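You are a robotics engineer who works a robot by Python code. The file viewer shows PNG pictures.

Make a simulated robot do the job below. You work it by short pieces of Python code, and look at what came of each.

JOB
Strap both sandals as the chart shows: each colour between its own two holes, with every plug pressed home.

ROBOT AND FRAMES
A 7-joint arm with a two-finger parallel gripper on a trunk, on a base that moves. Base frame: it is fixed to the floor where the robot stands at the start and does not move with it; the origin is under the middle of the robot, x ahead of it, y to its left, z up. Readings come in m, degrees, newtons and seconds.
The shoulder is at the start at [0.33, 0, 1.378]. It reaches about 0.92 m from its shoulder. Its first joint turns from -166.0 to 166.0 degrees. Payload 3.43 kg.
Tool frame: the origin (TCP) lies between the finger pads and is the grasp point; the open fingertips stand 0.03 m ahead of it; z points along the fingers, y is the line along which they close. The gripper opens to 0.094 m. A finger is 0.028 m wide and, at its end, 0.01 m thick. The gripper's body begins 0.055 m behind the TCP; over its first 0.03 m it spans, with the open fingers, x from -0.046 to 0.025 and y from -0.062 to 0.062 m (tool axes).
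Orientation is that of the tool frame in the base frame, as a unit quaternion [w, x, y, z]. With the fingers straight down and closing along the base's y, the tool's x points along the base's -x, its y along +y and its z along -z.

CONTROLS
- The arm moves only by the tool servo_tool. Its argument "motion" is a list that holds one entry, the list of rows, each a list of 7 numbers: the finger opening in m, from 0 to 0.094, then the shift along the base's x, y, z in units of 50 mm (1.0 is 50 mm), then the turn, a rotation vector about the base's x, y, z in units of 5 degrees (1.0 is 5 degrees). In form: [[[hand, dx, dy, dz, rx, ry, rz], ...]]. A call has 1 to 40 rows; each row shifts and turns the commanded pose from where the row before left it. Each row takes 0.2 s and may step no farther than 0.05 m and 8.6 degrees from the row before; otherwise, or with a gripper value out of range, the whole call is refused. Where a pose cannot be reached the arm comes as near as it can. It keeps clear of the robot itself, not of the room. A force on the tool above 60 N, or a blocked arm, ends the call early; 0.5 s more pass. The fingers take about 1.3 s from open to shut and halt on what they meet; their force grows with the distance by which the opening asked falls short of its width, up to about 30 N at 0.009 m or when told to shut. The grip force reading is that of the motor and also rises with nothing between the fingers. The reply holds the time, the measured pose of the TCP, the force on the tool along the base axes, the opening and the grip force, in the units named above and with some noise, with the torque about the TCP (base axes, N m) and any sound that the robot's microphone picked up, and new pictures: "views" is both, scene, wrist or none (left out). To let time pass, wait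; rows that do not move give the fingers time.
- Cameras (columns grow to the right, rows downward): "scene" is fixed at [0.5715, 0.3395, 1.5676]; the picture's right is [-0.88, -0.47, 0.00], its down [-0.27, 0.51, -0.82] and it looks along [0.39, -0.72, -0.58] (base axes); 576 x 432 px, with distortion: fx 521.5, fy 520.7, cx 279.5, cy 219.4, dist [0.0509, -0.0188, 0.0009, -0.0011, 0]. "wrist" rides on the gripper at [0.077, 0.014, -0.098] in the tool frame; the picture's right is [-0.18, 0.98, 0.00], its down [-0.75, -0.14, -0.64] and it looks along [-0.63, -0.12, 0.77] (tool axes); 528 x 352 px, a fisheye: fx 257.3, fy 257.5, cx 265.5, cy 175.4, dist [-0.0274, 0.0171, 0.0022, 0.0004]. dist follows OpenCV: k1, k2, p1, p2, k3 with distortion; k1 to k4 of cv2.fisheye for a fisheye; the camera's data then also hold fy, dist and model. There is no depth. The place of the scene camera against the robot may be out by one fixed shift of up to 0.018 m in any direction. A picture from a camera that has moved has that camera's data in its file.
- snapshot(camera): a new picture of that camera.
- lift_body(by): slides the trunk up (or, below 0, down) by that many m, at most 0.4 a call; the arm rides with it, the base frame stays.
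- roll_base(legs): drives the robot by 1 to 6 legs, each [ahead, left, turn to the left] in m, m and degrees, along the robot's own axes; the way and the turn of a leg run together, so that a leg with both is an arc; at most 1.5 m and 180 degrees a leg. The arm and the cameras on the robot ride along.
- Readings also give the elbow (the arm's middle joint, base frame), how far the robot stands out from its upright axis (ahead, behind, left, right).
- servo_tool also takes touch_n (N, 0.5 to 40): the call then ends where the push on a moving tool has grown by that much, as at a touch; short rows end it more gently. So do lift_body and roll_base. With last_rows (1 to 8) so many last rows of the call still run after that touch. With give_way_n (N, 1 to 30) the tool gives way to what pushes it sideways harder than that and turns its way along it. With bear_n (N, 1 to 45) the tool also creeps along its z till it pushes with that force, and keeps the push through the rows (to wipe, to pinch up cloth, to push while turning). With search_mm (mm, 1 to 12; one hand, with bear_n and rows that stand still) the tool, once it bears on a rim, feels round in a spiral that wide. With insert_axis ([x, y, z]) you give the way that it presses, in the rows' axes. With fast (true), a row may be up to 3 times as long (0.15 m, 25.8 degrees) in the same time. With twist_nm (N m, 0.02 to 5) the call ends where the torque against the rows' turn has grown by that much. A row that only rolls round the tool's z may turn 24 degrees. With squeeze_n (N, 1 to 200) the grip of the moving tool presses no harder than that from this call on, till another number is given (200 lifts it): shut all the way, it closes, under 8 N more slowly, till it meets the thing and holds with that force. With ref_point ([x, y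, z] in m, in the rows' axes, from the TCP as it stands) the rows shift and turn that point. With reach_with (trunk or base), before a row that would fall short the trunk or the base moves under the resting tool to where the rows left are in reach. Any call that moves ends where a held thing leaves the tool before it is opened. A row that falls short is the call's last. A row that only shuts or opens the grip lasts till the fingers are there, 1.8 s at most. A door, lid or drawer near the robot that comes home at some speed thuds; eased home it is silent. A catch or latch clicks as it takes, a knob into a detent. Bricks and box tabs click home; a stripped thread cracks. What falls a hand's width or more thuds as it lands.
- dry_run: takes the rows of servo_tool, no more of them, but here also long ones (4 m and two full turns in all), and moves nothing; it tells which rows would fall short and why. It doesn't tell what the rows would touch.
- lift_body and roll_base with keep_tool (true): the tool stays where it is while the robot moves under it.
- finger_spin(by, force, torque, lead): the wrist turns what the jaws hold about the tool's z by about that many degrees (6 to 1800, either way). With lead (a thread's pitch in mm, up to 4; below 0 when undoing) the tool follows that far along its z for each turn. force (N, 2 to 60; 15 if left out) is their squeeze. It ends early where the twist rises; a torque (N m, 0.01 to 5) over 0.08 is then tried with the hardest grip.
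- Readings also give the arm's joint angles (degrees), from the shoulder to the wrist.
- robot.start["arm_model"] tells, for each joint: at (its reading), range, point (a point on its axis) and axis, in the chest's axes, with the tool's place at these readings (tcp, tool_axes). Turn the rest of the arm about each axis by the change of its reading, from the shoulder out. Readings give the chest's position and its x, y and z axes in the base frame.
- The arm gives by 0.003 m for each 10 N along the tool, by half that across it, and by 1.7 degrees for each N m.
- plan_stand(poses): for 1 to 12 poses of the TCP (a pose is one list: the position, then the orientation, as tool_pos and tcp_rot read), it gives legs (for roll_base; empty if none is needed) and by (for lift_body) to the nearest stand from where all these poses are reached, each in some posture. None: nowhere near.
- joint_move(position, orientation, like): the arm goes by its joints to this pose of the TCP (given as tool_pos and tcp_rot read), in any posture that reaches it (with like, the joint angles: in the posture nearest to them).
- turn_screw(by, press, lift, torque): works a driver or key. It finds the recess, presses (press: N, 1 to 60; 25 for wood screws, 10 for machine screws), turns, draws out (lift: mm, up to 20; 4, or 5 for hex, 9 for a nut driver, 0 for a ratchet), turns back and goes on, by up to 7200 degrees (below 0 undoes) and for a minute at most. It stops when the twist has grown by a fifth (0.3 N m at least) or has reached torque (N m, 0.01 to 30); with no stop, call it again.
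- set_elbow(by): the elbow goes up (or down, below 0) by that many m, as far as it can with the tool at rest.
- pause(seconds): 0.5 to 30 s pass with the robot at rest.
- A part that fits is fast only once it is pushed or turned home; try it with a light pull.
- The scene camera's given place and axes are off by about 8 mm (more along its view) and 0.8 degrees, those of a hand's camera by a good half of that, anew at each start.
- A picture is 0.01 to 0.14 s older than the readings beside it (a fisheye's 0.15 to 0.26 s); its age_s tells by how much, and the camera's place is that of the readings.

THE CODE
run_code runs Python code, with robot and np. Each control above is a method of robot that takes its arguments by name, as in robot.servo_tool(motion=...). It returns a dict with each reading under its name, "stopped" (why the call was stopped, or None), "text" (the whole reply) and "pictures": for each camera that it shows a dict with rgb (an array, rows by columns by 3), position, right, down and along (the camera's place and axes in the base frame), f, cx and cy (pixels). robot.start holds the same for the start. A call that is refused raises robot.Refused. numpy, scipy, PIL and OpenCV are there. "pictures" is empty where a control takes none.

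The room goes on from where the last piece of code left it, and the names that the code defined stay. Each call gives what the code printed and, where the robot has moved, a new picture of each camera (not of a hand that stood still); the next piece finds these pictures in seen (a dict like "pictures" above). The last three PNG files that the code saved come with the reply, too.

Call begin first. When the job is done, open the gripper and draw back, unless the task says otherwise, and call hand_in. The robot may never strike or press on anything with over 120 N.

Request:
begin()

```text
The code runs in /workdir/runs/start0.
time_s: 0.0
tool_pos: [0.5262, -0.3586, 1.0944]
tcp_rot: [-0.001, 0.0, 1.0, 0.0]
wrist_force: [-0.2, 0.9, -0.2]
wrist_torque: [-0.01, 0.05, 0.01]
gripper_width: 0.0941
grip_force: 0.1
joint angles: [120.0, 65.4, -90.7, 131.5, 70.7, -105.6, 9.0]
elbow: [0.1955, -0.3084, 1.2223]
trunk travel left (down, up): [-0.573, 0.037]
robot x, y, heading: [-0.0035, 0.0014, 0.2]
stands out: [0.572, 0.45, 0.29, 0.421]
chest position: [0.3301, -0.0008, 1.3789]
chest axes: [[1.0, 0.0, -0.0001], [0.0, 1.0, 0.0001], [0.0001, -0.0001, 1.0]]
at 0 s; pictures: scene, wrist
```

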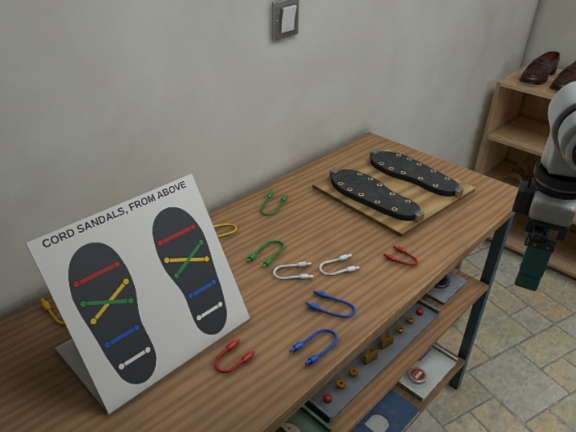

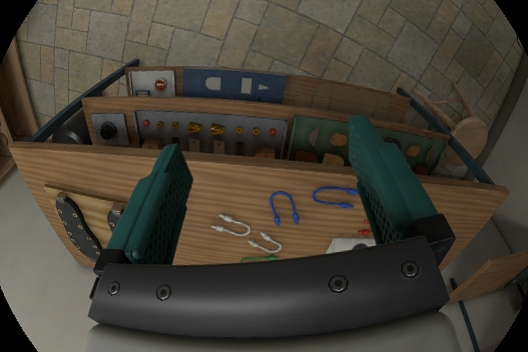

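```python
import cv2, json
from PIL import Image
s=robot.start
for k,v in s.items():
    if k!='pictures': print(k,':',v)
for k,p in s['pictures'].items():
    print(k,{a:b for a,b in p.items() if a!='rgb'})
im=s['pictures']['scene']['rgb']
Image.fromarray(im).resize((1728,1296),Image.LANCZOS).save('a.png')
Image.fromarray(im[170:420,20:260]).resize((1200,1250),Image.LANCZOS).save('b.png')
Image.fromarray(im[130:250,300:490]).resize((1520,960),Image.LANCZOS).save('c.png')
```

```text
stopped : None
text : time_s: 0.0
tool_pos: [0.5262, -0.3586, 1.0944]
tcp_rot: [-0.001, 0.0, 1.0, 0.0]
wrist_force: [-0.2, 0.9, -0.2]
wrist_torque: [-0.01, 0.05, 0.01]
gripper_width: 0.0941
grip_force: 0.1
joint angles: [120.0, 65.4, -90.7, 131.5, 70.7, -105.6, 9.0]
elbow: [0.1955, -0.3084, 1.2223]
trunk travel left (down, up): [-0.573, 0.037]
robot x, y, heading: [-0.0035, 0.0014, 0.2]
stands out: [0.572, 0.45, 0.29, 0.421]
chest position: [0.3301, -0.0008, 1.3789]
chest axes: [[1.0, 0.0, -0.0001], [0.0, 1.0, 0.0001], [0.0001, -0.0001, 1.0]]
time_s : 0.0
tool_pos : [0.5262, -0.3586, 1.0944]
tcp_rot : [-0.001, 0.0, 1.0, 0.0]
wrist_force : [-0.2, 0.9, -0.2]
wrist_torque : [-0.01, 0.05, 0.01]
gripper_width : 0.0941
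grip_force : 0.1
joint angles : [120.0, 65.4, -90.7, 131.5, 70.7, -105.6, 9.0]
elbow : [0.1955, -0.3084, 1.2223]
trunk travel left (down, up) : [-0.573, 0.037]
robot x, y, heading : [-0.0035, 0.0014, 0.2]
stands out : [0.572, 0.45, 0.29, 0.421]
chest position : [0.3301, -0.0008, 1.3789]
chest axes : [[1.0, 0.0, -0.0001], [0.0, 1.0, 0.0001], [0.0001, -0.0001, 1.0]]
arm_model : {'at': [119.95, 65.38, -90.68, 131.51, 70.68, -105.57, 9.04], 'range': [[-164.0, 164.0], [-66.0, 124.0], [-147.0, 147.0], [2.0, 147.0], [-164.0, 164.0], [-115.0, 115.0], [-172.0, 172.0]], 'point': [[-0.0001, 0.0001, 0.1002], [-0.0001, 0.0001, 0.0002], [-0.0506, -0.0876, -0.0461], [-0.1359, -0.3107, -0.1547], [-0.0269, -0.3292, -0.1385], [0.1961, -0.3591, -0.0785], [0.1961, -0.3591, -0.1485]], 'axis': [[0.0001, -0.0001, -1.0], [-0.8664, 0.4993, -0.0001], [-0.4539, -0.7877, -0.4166], [-0.1977, -0.3668, 0.909], [0.9514, 0.1514, 0.268], [0.1572, -0.9876, -0.0004], [-0.0004, 0.0003, -1.0]], 'slides': [False, False, False, False, False, False, False], 'tcp': [0.196, -0.3591, -0.2835], 'tool_axes': [[-1.0, -0.0001, 0.0004], [-0.0001, 1.0, 0.0003], [-0.0004, 0.0003, -1.0]]}
scene {'position': array([0.5715, 0.3395, 1.5676]), 'right': array([-0.8813, -0.4726,  0.    ]), 'down': array([-0.2718,  0.5069, -0.818 ]), 'along': array([ 0.3866, -0.7209, -0.5752]), 'f': 521.5, 'cx': 279.5, 'cy': 219.4, 'fy': 520.7, 'dist': array([ 0.0509, -0.0188,  0.0009, -0.0011,  0.    ]), 'model': 'radial', 'age_s': 0.025}
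wrist {'position': array([ 0.45  , -0.3449,  1.1922]), 'right': array([1.839e-01, 9.829e-01, 8.000e-04]), 'down': array([ 0.7537, -0.1415,  0.6418]), 'along': array([ 0.631 , -0.1174, -0.7668]), 'f': 257.3, 'cx': 265.5, 'cy': 175.4, 'fy': 257.5, 'dist': array([-0.0274,  0.0171,  0.0022,  0.0004]), 'model': 'fisheye', 'age_s': 0.192}
at 0 s; pictures: a.png, b.png, c.png
```

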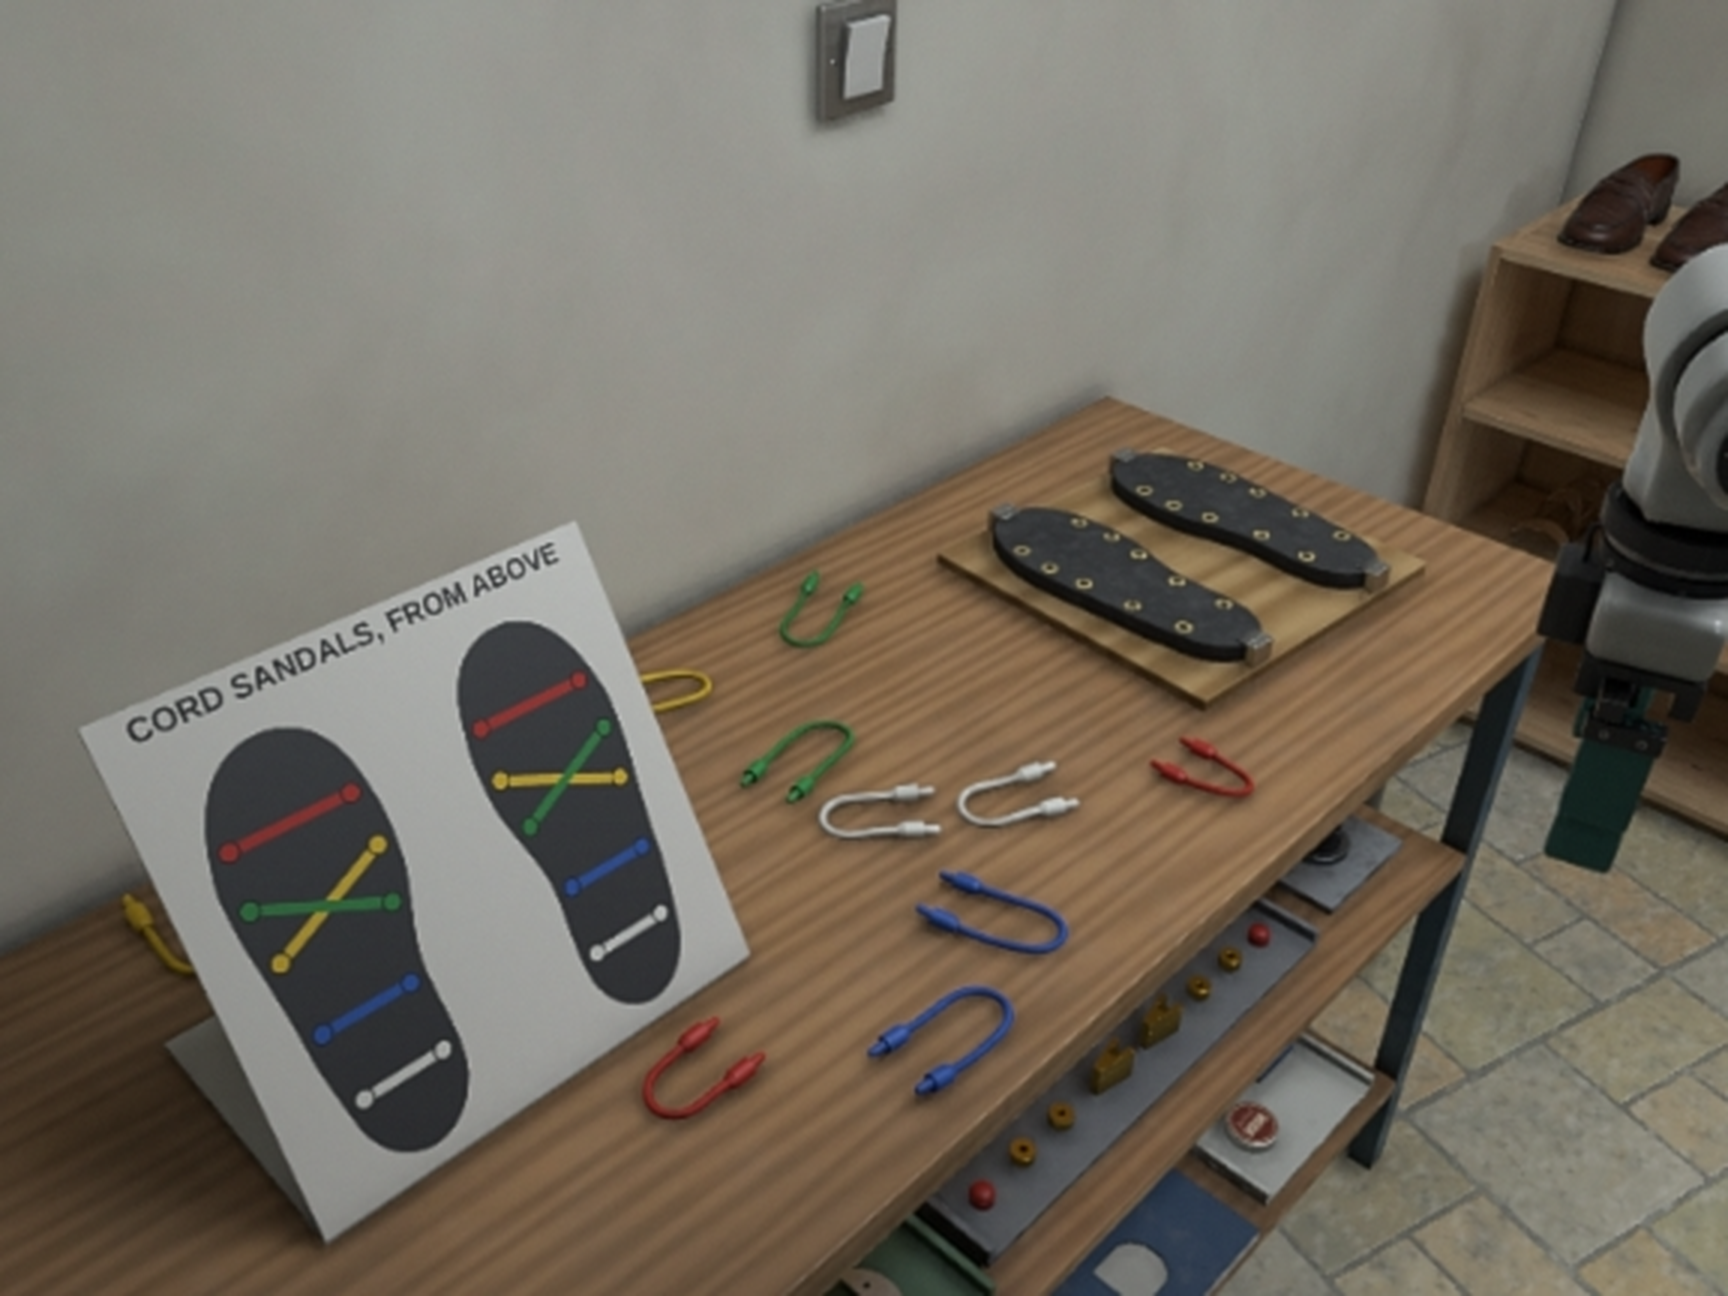

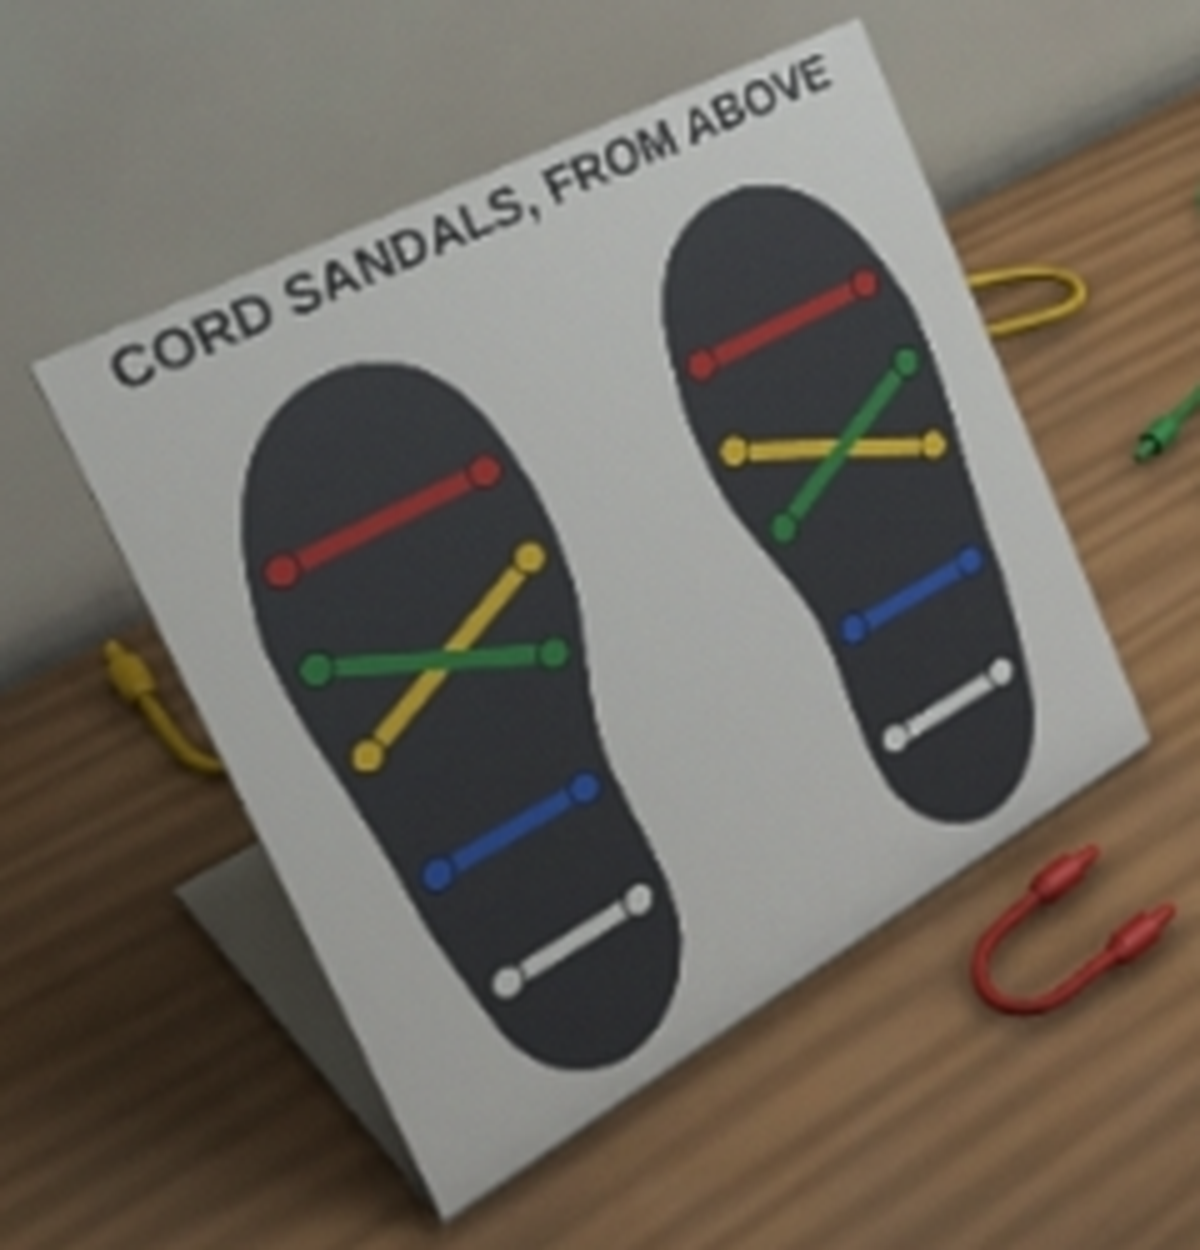

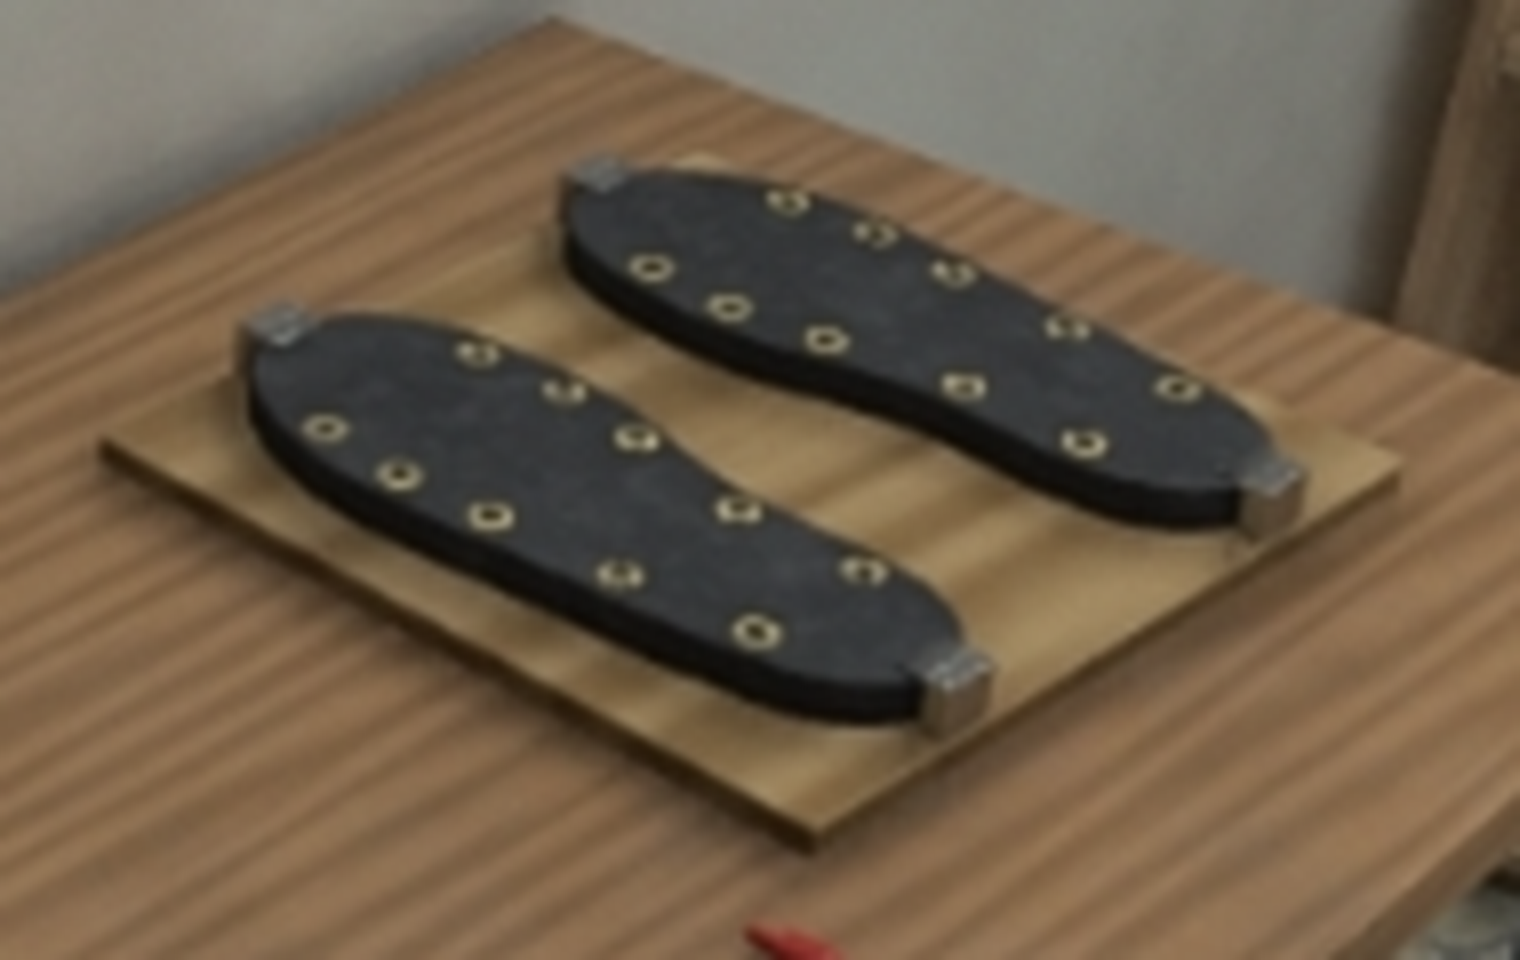

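```python
from scipy.spatial.transform import Rotation as Rot
import time
np.set_printoptions(precision=4,suppress=True,linewidth=160)
def KD(p):
    return np.array([[p['f'],0,p['cx']],[0,p['fy'],p['cy']],[0,0,1.]]),np.array(p['dist'],float)
def camR(p):
    R=np.array([p['right'],p['down'],p['along']],float).T
    u,s_,vt=np.linalg.svd(R); return u@vt
def ray_c(p,uv):
    K,D=KD(p); uv=np.array(uv,float).reshape(-1,1,2)
    if p['model']=='fisheye':
        x=(uv[:,0,0]-K[0,2])/K[0,0]; y=(uv[:,0,1]-K[1,2])/K[1,1]
        td=np.hypot(x,y)+1e-12; t=td.copy()
        for _ in range(12):
            f=t*(1+D[0]*t**2+D[1]*t**4+D[2]*t**6+D[3]*t**8)-td
            df=1+3*D[0]*t**2+5*D[1]*t**4+7*D[2]*t**6+9*D[3]*t**8
            t=t-f/df
        d=np.stack([np.sin(t)*x/td,np.sin(t)*y/td,np.cos(t)],1)
    else:
        n=cv2.undistortPoints(uv,K,D).reshape(-1,2); d=np.c_[n,np.ones(len(n))]
        d/=np.linalg.norm(d,axis=1)[:,None]
    return d
def ray(p,uv): return ray_c(p,uv)@camR(p).T
def onz(p,uv,z):
    d=ray(p,uv); o=np.array(p['position'])
    return o+d*((z-o[2])/d[:,2])[:,None]
def proj_c(p,Q):
    K,D=KD(p); Q=np.array(Q,float).reshape(-1,3)
    if p['model']=='fisheye':
        r=np.hypot(Q[:,0],Q[:,1])+1e-12; t=np.arctan2(r,Q[:,2])
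        td=t*(1+D[0]*t**2+D[1]*t**4+D[2]*t**6+D[3]*t**8)
        return np.stack([K[0,0]*td*Q[:,0]/r+K[0,2],K[1,1]*td*Q[:,1]/r+K[1,2]],1)
    x=Q[:,0]/Q[:,2];y=Q[:,1]/Q[:,2];r2=x*x+y*y
    k=1+D[0]*r2+D[1]*r2**2+D[4]*r2**3
    xd=x*k+2*D[2]*x*y+D[3]*(r2+2*x*x); yd=y*k+D[2]*(r2+2*y*y)+2*D[3]*x*y
    return np.stack([K[0,0]*xd+K[0,2],K[1,1]*yd+K[1,2]],1)
def proj(p,P):
    return proj_c(p,(np.array(P,float).reshape(-1,3)-np.array(p['position']))@camR(p))
def tri(obs):
    A=np.zeros((3,3));b=np.zeros(3);L=[]
    for p,uv in obs:
        d=ray(p,uv)[0];o=np.array(p['position']);M=np.eye(3)-np.outer(d,d);A+=M;b+=M@o;L.append((M,o))
    X=np.linalg.solve(A,b); return X,[round(float(np.linalg.norm(M@(X-o))),4) for M,o in L]
S0=s['pictures']['scene'];W0=s['pictures']['wrist']
Image.fromarray(W0['rgb']).resize((1584,1056),Image.LANCZOS).save('a.png')
print(tri([(S0,(1063/3,935/3)),(W0,(280,193))]))
print(tri([(S0,(1205/3,700/3)),(W0,(128,203))]))
print(tri([(S0,(1558/3,565/3)),(W0,(10,143))]))
```

```text
(array([ 0.7913, -0.3788,  0.8318]), [0.0034, 0.0034])
(array([ 0.8079, -0.7662,  0.7748]), [0.012, 0.012])
(array([ 0.5728, -1.3968,  0.6188]), [0.0023, 0.0023])
at 0 s; pictures: a.png
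```

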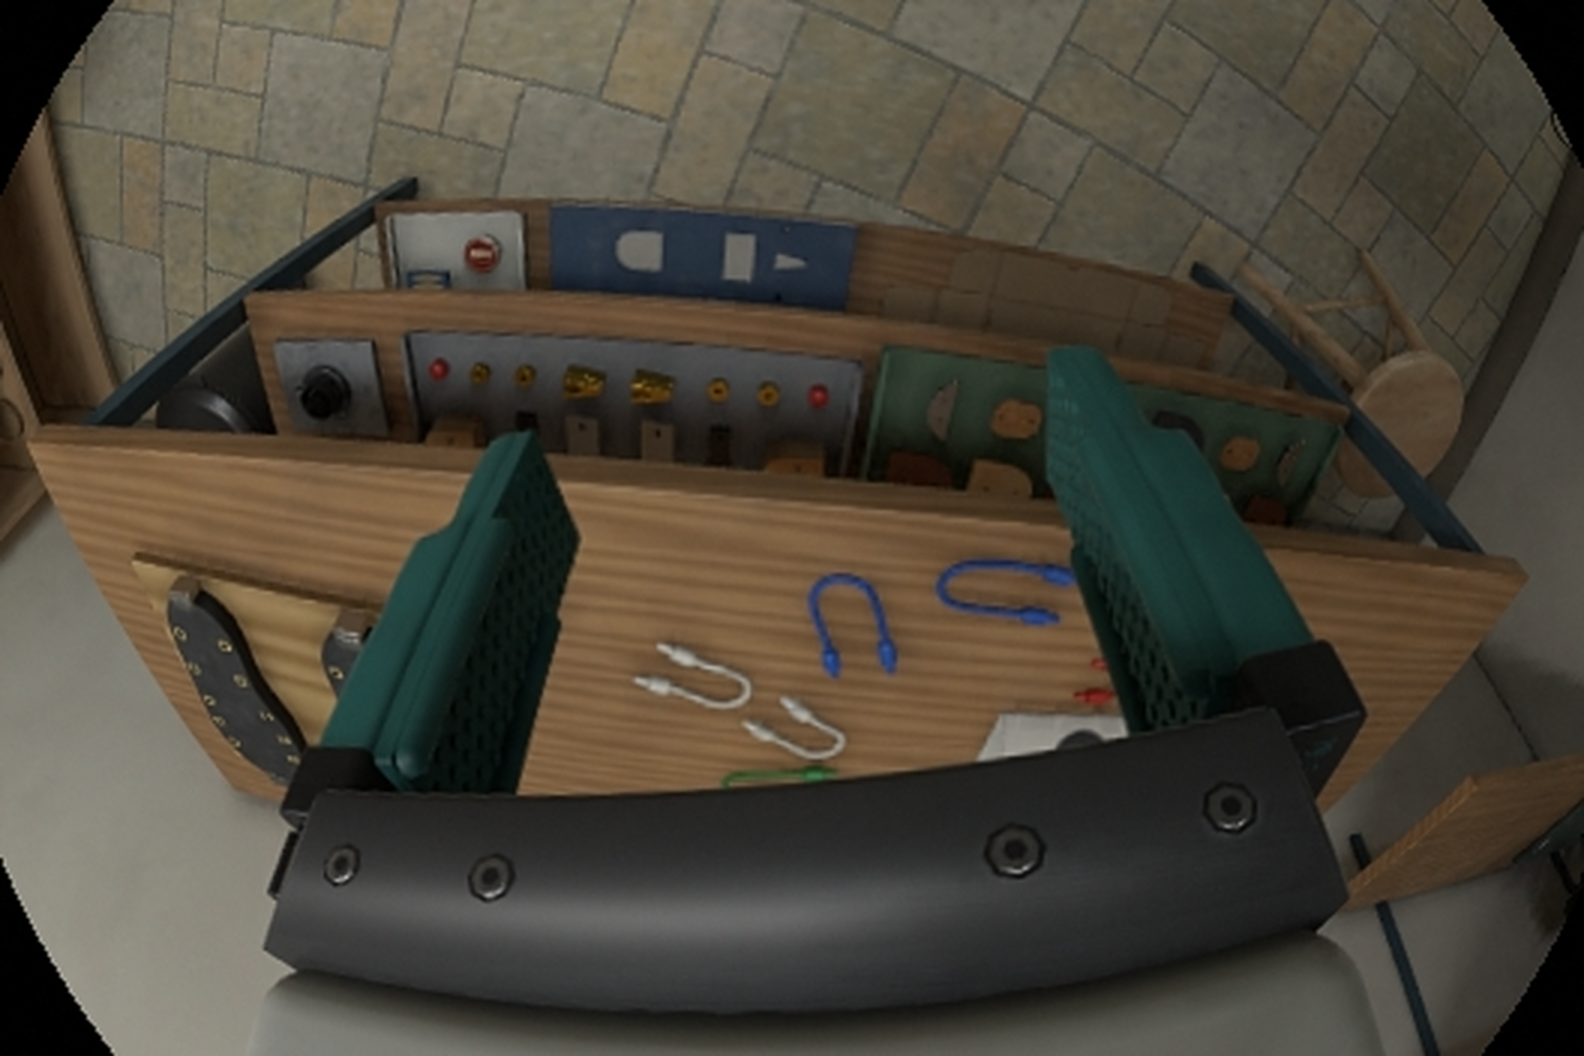

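```python
print(tri([(S0,(1078/3,803/3)),(W0,(657/3,648/3))]))
print(tri([(S0,(1054/3,766/3)),(W0,(636/3,681/3))]))
print(tri([(S0,(942/3,875/3)),(W0,(835/3,676/3))]))
print(tri([(S0,(917/3,911/3)),(W0,(893/3,673/3))]))
print(tri([(S0,(1423/3,567/3)),(W0,(135/3,557/3))]))
print(tri([(S0,(750/3,955/3)),(W0,(1000/3,715/3))]))
def topview(p,z,xr,yr,res,grid=0.05,name=None,interp=cv2.INTER_CUBIC):
    # image up = +x, left = +y
    xs=np.arange(xr[1],xr[0],-res); ys=np.arange(yr[1],yr[0],-res)
    X,Y=np.meshgrid(xs,ys,indexing='ij')
    uv=proj(p,np.stack([X.ravel(),Y.ravel(),np.full(X.size,z)],1)).astype(np.float32)
    im=cv2.remap(p['rgb'],uv[:,0].reshape(X.shape),uv[:,1].reshape(X.shape),interp)
    im=np.ascontiguousarray(im)
    if grid:
        for gx in np.arange(np.ceil(xr[0]/grid)*grid,xr[1],grid):
            r=int(round((xr[1]-gx)/res)); cv2.putText(im,'%.3f'%gx,(0,r),0,0.45,(255,255,0),1)
            for gy in np.arange(np.ceil(yr[0]/grid)*grid,yr[1],grid):
                c=int(round((yr[1]-gy)/res)); cv2.drawMarker(im,(c,r),(0,255,255),cv2.MARKER_CROSS,7,1)
        for gy in np.arange(np.ceil(yr[0]/grid)*grid,yr[1],grid):
            c=int(round((yr[1]-gy)/res)); cv2.putText(im,'%.2f'%gy,(c-20,12),0,0.45,(255,255,0),1)
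    if name: Image.fromarray(im).save(name)
    return im
topview(S0,0.83,(0.55,1.3),(-1.2,0.2),0.0008,0.1,'a.png');
```

```text
(array([ 0.8329, -0.5143,  0.8308]), [0.0067, 0.0067])
(array([ 0.8617, -0.5398,  0.8357]), [0.0064, 0.0064])
(array([ 0.8864, -0.3955,  0.8318]), [0.0053, 0.0053])
(array([ 0.8852, -0.3527,  0.8361]), [0.006, 0.006])
(array([ 0.6784, -0.9836,  0.8202]), [0.0057, 0.0057])
(array([ 0.966 , -0.2715,  0.8302]), [0.0066, 0.0066])
at 0 s; pictures: a.png
```

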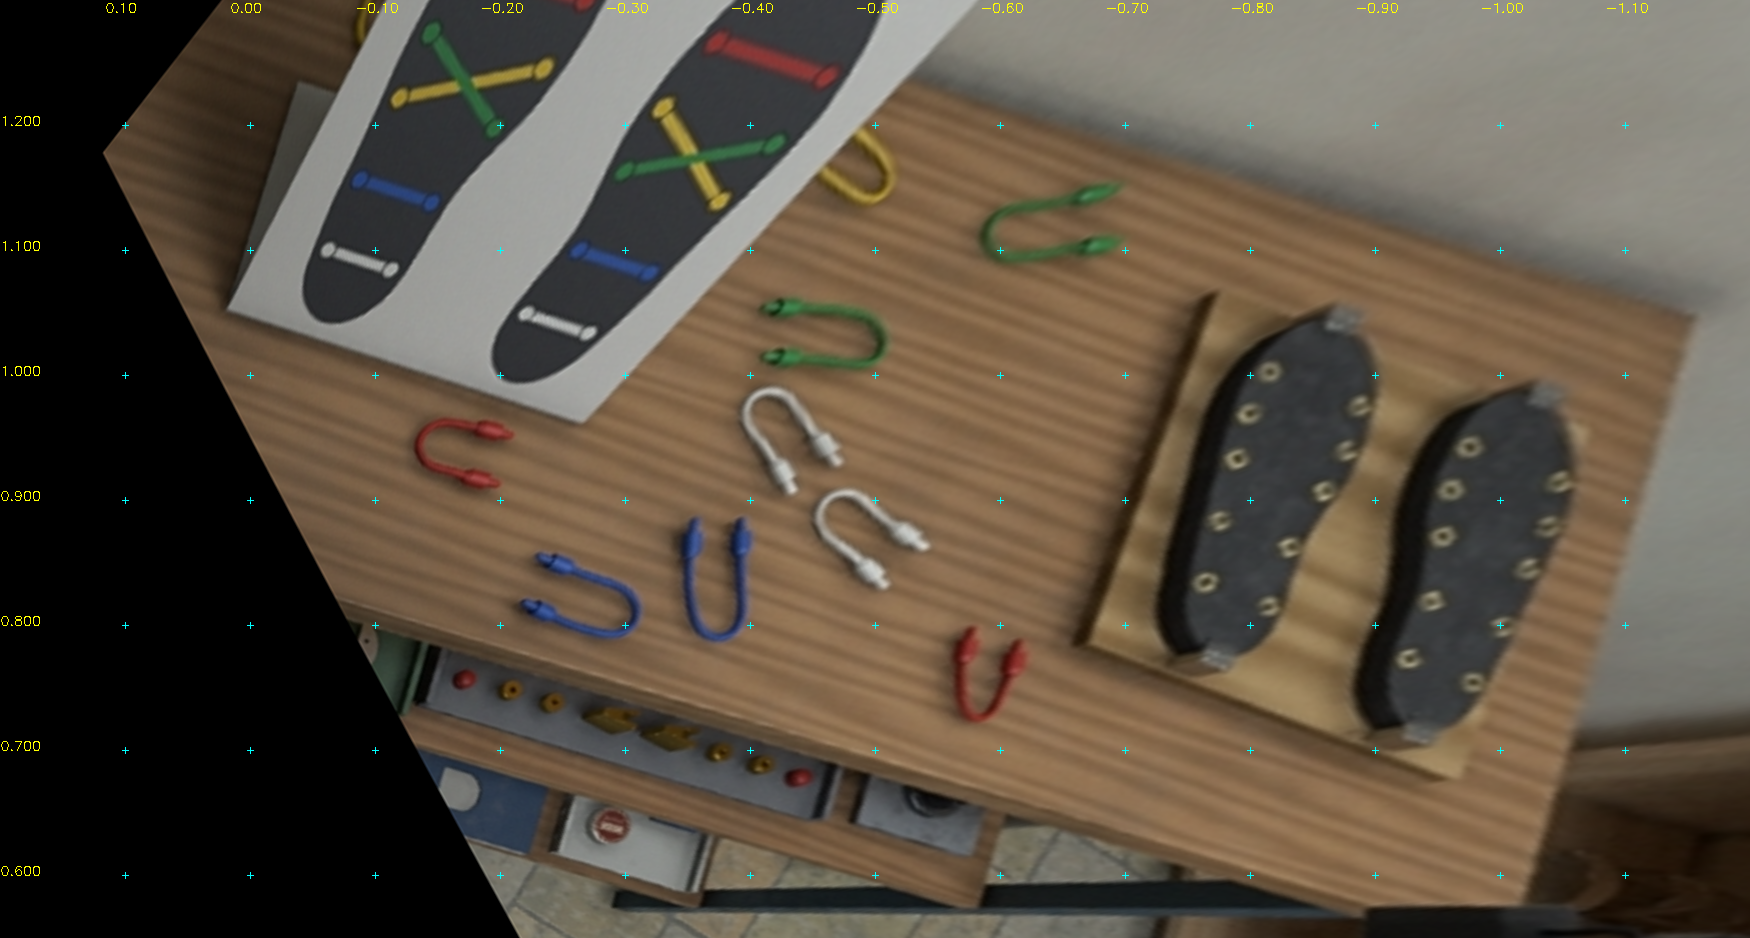

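```python
ST={'r':s,'grip':0.094}
def q2R(q): return Rot.from_quat([q[1],q[2],q[3],q[0]]).as_matrix()
def R2q(R):
    q=Rot.from_matrix(R).as_quat(); return [float(q[3]),float(q[0]),float(q[1]),float(q[2])]
def upd(r): ST['r']=r; return r
def pose(r=None):
    r=r or ST['r']; return np.array(r['tool_pos'],float),q2R(r['tcp_rot'])
def brief(r=None):
    r=r or ST['r']
    print('t',r['time_s'],'pos',r['tool_pos'],'F',r['wrist_force'],'w',r['gripper_width'],'g',r['grip_force'],'q',r['joint angles'],'stop',r['stopped'])
    ex=[l for l in r['text'].split('\n') if l.split(':')[0] not in ('time_s','tool_pos','tcp_rot','wrist_force','wrist_torque','gripper_width','grip_force','joint angles','elbow','trunk travel left (down, up)','robot x, y, heading','stands out','chest position','chest axes')]
    if ex: print('   >>',' | '.join(ex))
def rows_to(p0,R0,p1,R1,g,step=0.03,astep=6.0,nmin=1):
    dp=np.array(p1)-p0; rv=np.degrees(Rot.from_matrix(R1@R0.T).as_rotvec())
    n=int(max(nmin,np.ceil(np.linalg.norm(dp)/step),np.ceil(np.linalg.norm(rv)/astep)))
    return [[float(g)]+[float(x) for x in dp/n/0.05]+[float(x) for x in rv/n/5] for _ in range(n)]
def servo(rows,**kw):
    r=upd(robot.servo_tool(motion=[rows],**kw)); ST['grip']=rows[-1][0]; return r
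def move(p1=None,R1=None,g=None,step=0.03,astep=6.0,hold=0,**kw):
    p0,R0=pose()
    if p1 is None: p1=p0
    if R1 is None: R1=R0
    if g is None: g=ST['grip']
    rows=rows_to(p0,R0,p1,R1,g,step,astep)+[[float(g),0,0,0,0,0,0]]*hold
    while rows:
        r=servo(rows[:40],**kw); rows=rows[40:]
        if r['stopped']: break
    return r
p,R=pose()
r=move(p+[-0.15,0,0.0]); print(r['text'])
```

```text
time_s: 1.7
tool_pos: [0.3759, -0.357, 1.0937]
tcp_rot: [0.0, 0.0, 1.0, 0.0]
wrist_force: [-0.6, -0.9, 0.0]
wrist_torque: [-0.02, 0.01, -0.01]
gripper_width: 0.0941
grip_force: 0.0
joint angles: [145.8, 74.2, -98.9, 140.9, 73.2, -96.6, -4.7]
elbow: [0.0581, -0.2302, 1.2726]
joints allow a turn about the tool's z of: [180.0, -170.0]
trunk travel left (down, up): [-0.573, 0.037]
robot x, y, heading: [-0.0035, 0.0014, 0.2]
stands out: [0.55, 0.45, 0.29, 0.419]
chest position: [0.3294, -0.0002, 1.3766]
chest axes: [[1.0, 0.0001, -0.0002], [-0.0001, 1.0, 0.0001], [0.0002, -0.0001, 1.0]]
at 2 s; pictures: scene, wrist
```

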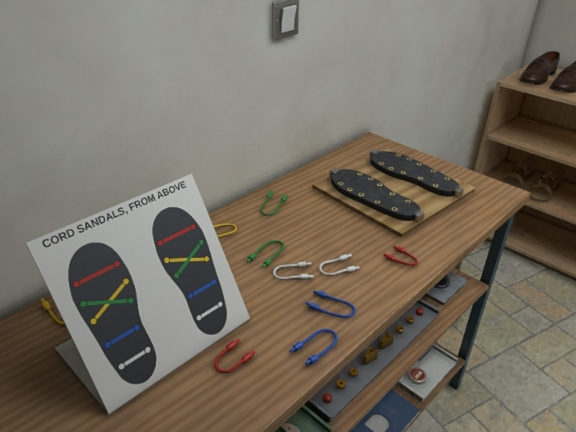

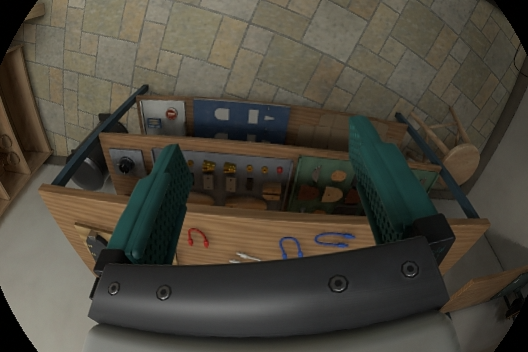

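```python
def Rz(a): return Rot.from_euler('z',a,degrees=True).as_matrix()
def Rx(a): return Rot.from_euler('x',a,degrees=True).as_matrix()
def Ry(a): return Rot.from_euler('y',a,degrees=True).as_matrix()
RD=np.array([[-1,0,0],[0,1,0],[0,0,-1.]])
p,R=pose()
r=move(p+[0,-0.1,0.0],Rz(-110)@RD); brief()
def snap(c='wrist'):
    r=robot.snapshot(camera=c); return r['pictures'][c]
W=snap()
Image.fromarray(W['rgb']).resize((1056,704),Image.LANCZOS).save('a.png')
topview(W,0.0,(-1.0,1.2),(-2.0,0.4),0.002,0.2,'b.png')
print(onz(S0,[(490,245),(575,282),(457,388)],0))
```

```text
t 6.0 pos [0.3758, -0.4605, 1.0946] F [0.9, 0.6, 0.8] w 0.0941 g 0.1 q [137.7, 72.1, -91.1, 121.0, 74.2, -98.2, 92.5] stop None
   >> joints allow a turn about the tool's z of: [80.0, -260.0]
[[ 0.6224 -1.9181  0.    ]
 [ 0.2483 -1.819   0.    ]
 [ 0.5758 -1.0045  0.    ]]
at 6 s; pictures: scene, wrist, a.png, b.png
```

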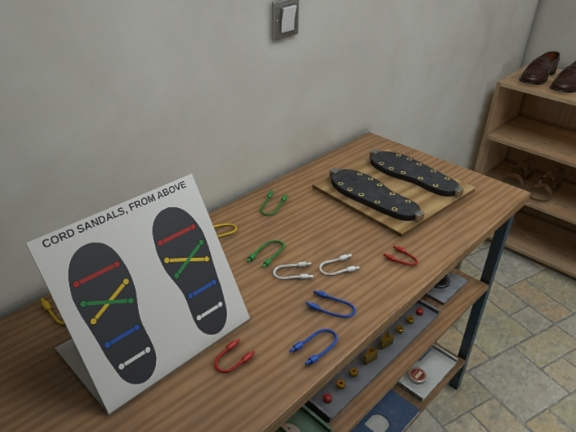

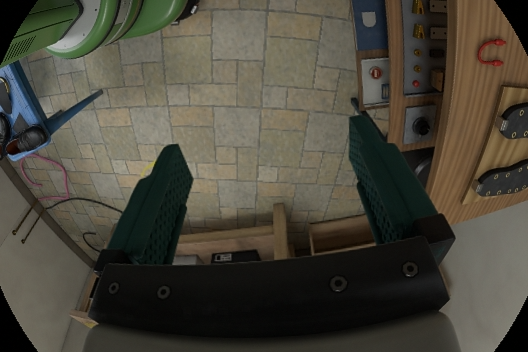

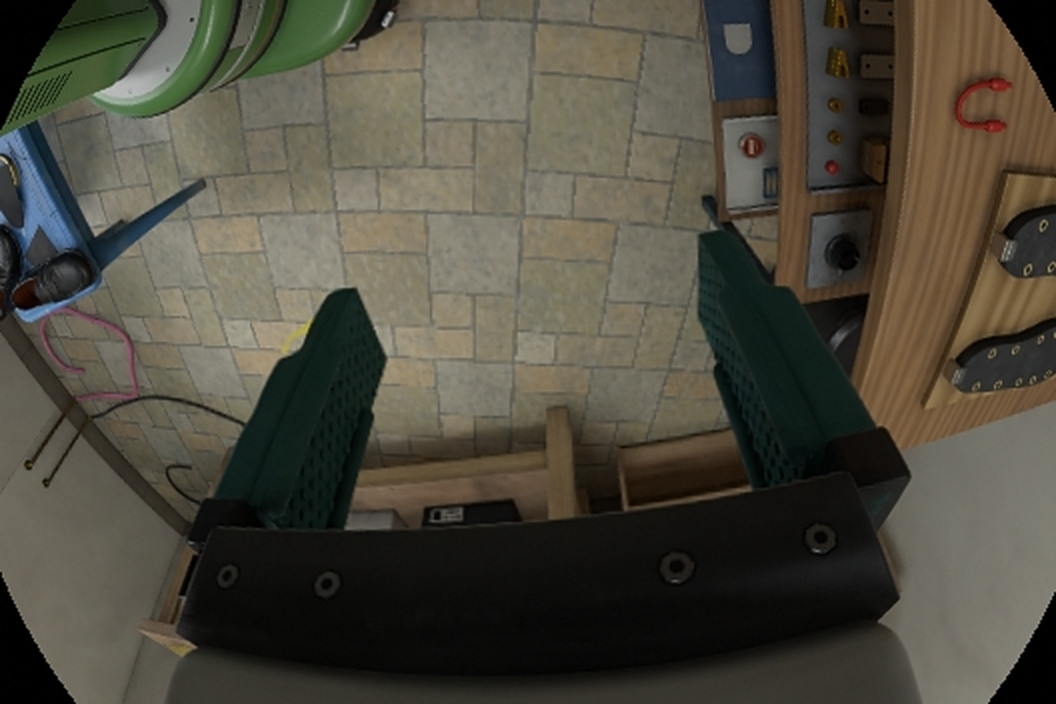

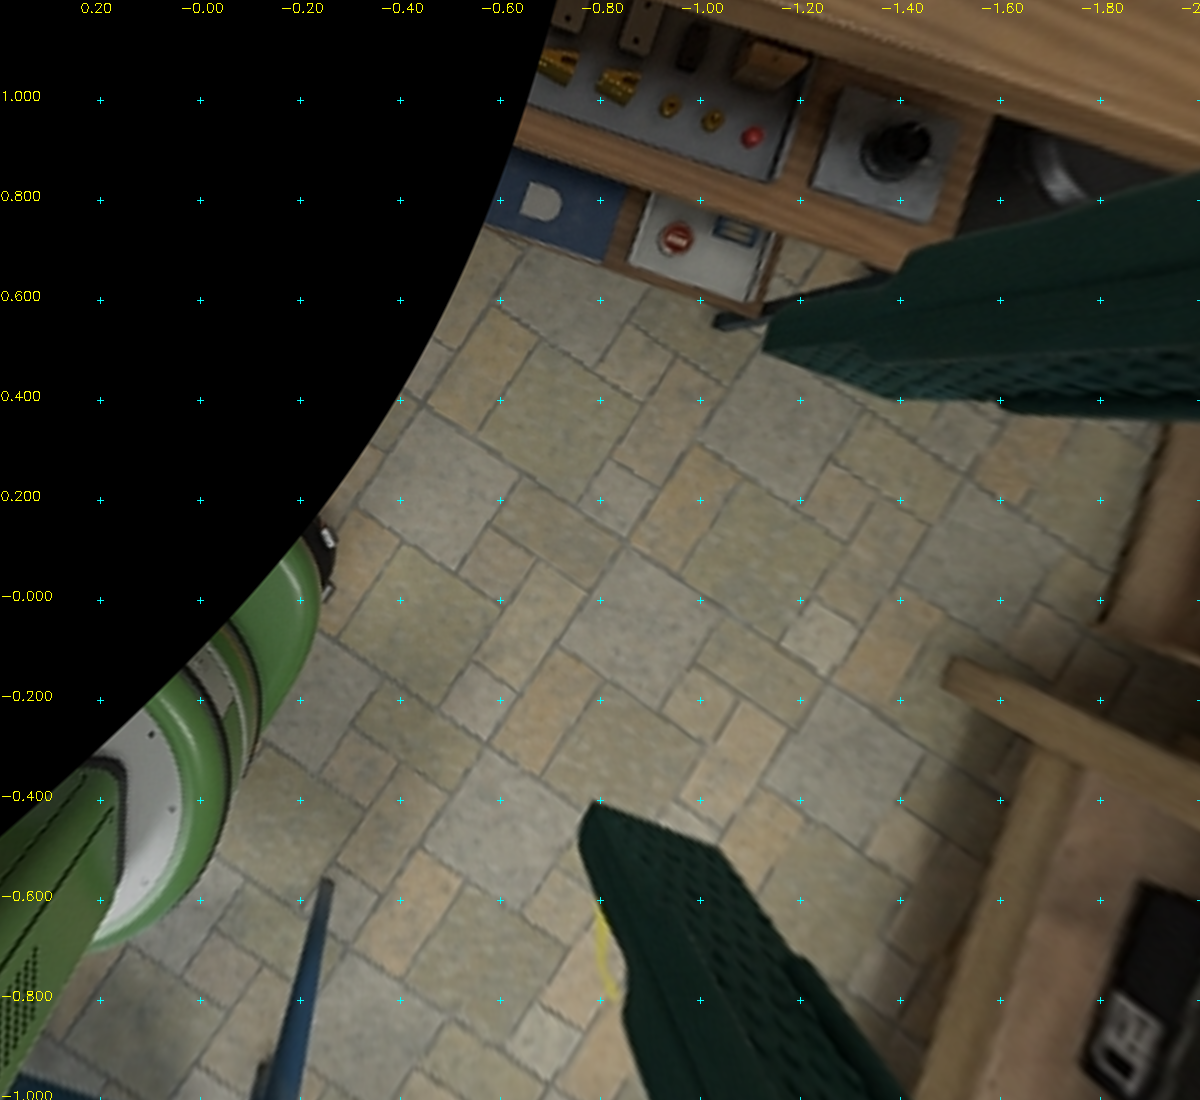

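```python
p,R=pose()
r=move(np.array([0.5,-0.3,1.1]),Rz(-205)@RD); brief()
W=snap()
Image.fromarray(W['rgb']).resize((1056,704),Image.LANCZOS).save('a.png')
topview(W,0.0,(-1.0,1.2),(-1.2,1.2),0.002,0.2,'b.png');print(r['stands out'])
```

```text
t 8.6 pos [0.4567, -0.3558, 1.0967] F [0.0, 0.0, -0.1] w 0.0941 g 0.1 q [131.7, 56.5, -88.0, 137.5, 67.1, -114.9, 172.2] stop None
   >> out of reach, approached as far as the arm can: row 11 (row 11: joint 6, 7 at its end (1 is at the shoulder); short by 0.007 m and 3.0 degrees) | joints allow a turn about the tool's z of: [0.0, -350.0]
[0.561, 0.45, 0.29, 0.419]
at 9 s; pictures: scene, wrist, a.png, b.png
```

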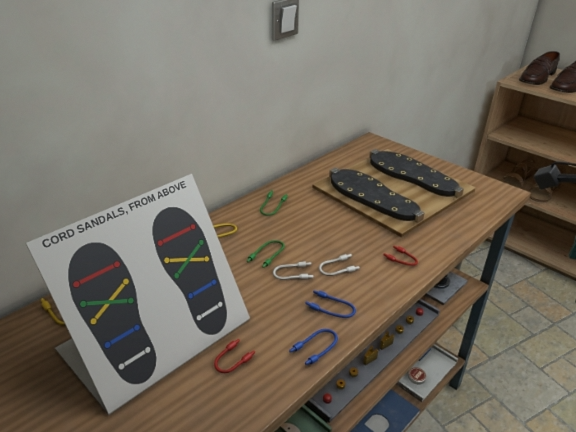

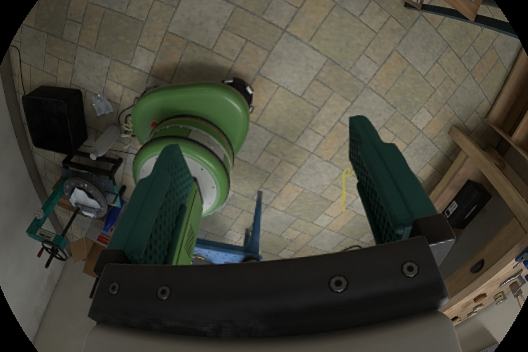

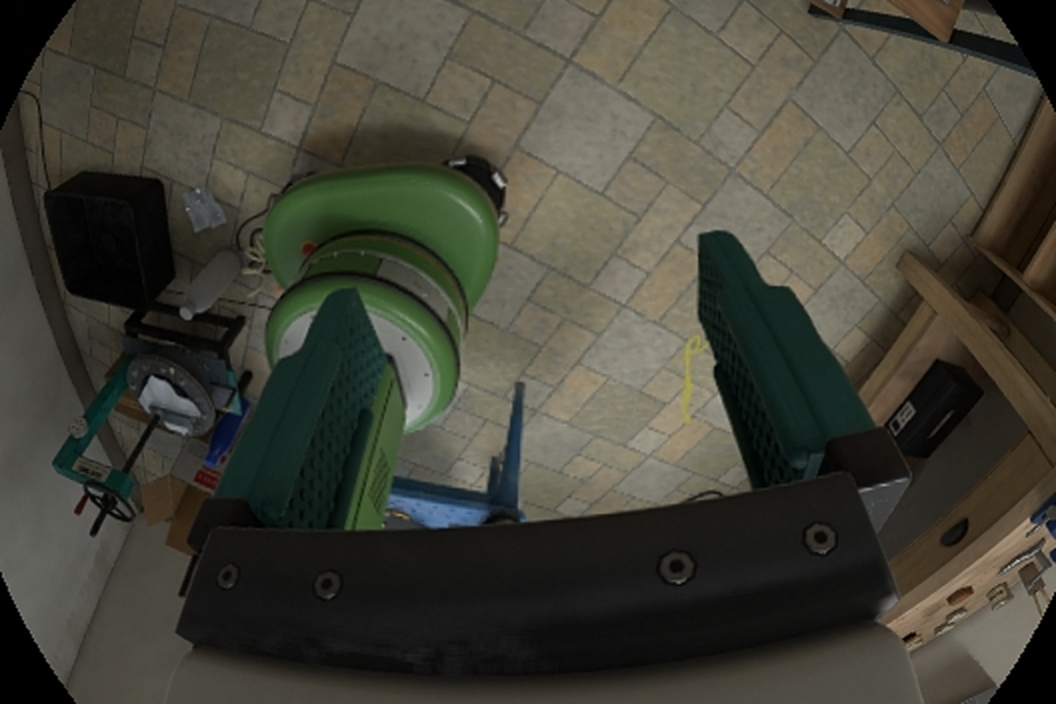

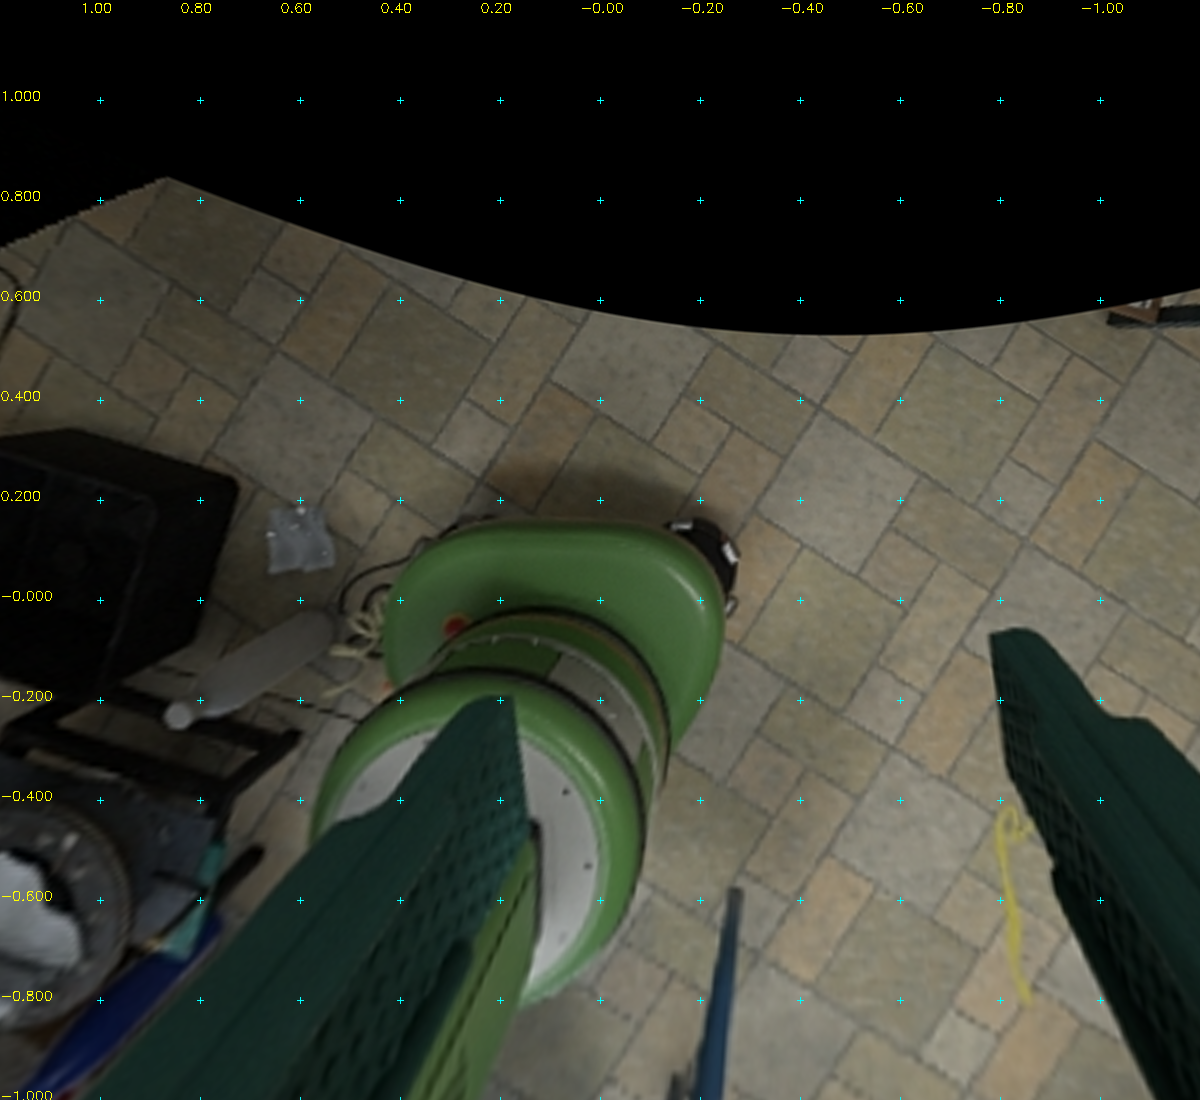

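```python
r=move(np.array([0.5,-0.36,1.1]),Rz(-100)@RD); brief()
r=move(np.array([0.55,-0.33,1.1]),Rz(0)@RD); brief()
r=upd(robot.roll_base(legs=[[0.12,-0.10,0],[0,0,-17],[0.24,-0.34,0]])); print(r['text'])
print({a:b for a,b in r['pictures']['scene'].items() if a!='rgb'})
```

```text
t 11.5 pos [0.4994, -0.3598, 1.0994] F [0.5, -0.1, 0.6] w 0.0941 g 0.0 q [123.9, 77.5, -97.5, 134.2, 75.6, -93.6, 110.8] stop None
   >> joints allow a turn about the tool's z of: [60.0, -280.0]
t 15.3 pos [0.5504, -0.3282, 1.1006] F [0.3, -0.5, -0.2] w 0.0941 g 0.1 q [114.9, 84.2, -101.2, 134.4, 78.2, -85.8, 20.5] stop None
   >> joints allow a turn about the tool's z of: [160.0, -190.0]
time_s: 20.2
tool_pos: [0.6849, -0.9682, 1.1021]
tcp_rot: [0.002, 0.147, 0.989, 0.002]
wrist_force: [-1.3, -0.2, -0.2]
wrist_torque: [0.02, 0.01, 0.01]
gripper_width: 0.0941
grip_force: 0.0
joint angles: [114.9, 84.1, -101.3, 134.4, 78.1, -85.9, 20.7]
elbow: [0.3519, -0.8927, 1.3337]
trunk travel left (down, up): [-0.577, 0.033]
robot x, y, heading: [0.2466, -0.4974, -16.6]
stands out: [0.597, 0.45, 0.335, 0.421]
chest position: [0.5674, -0.5897, 1.382]
chest axes: [[0.9578, -0.2875, -0.0002], [0.2875, 0.9578, 0.0001], [0.0002, -0.0002, 1.0]]
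{'position': array([0.5715, 0.3395, 1.5676]), 'right': array([-0.8813, -0.4726,  0.    ]), 'down': array([-0.2718,  0.5069, -0.818 ]), 'along': array([ 0.3866, -0.7209, -0.5752]), 'f': 521.5, 'cx': 279.5, 'cy': 219.4, 'fy': 520.7, 'dist': array([ 0.0509, -0.0188,  0.0009, -0.0011,  0.    ]), 'model': 'radial', 'age_s': 0.043}
at 20 s; pictures: scene, wrist
```

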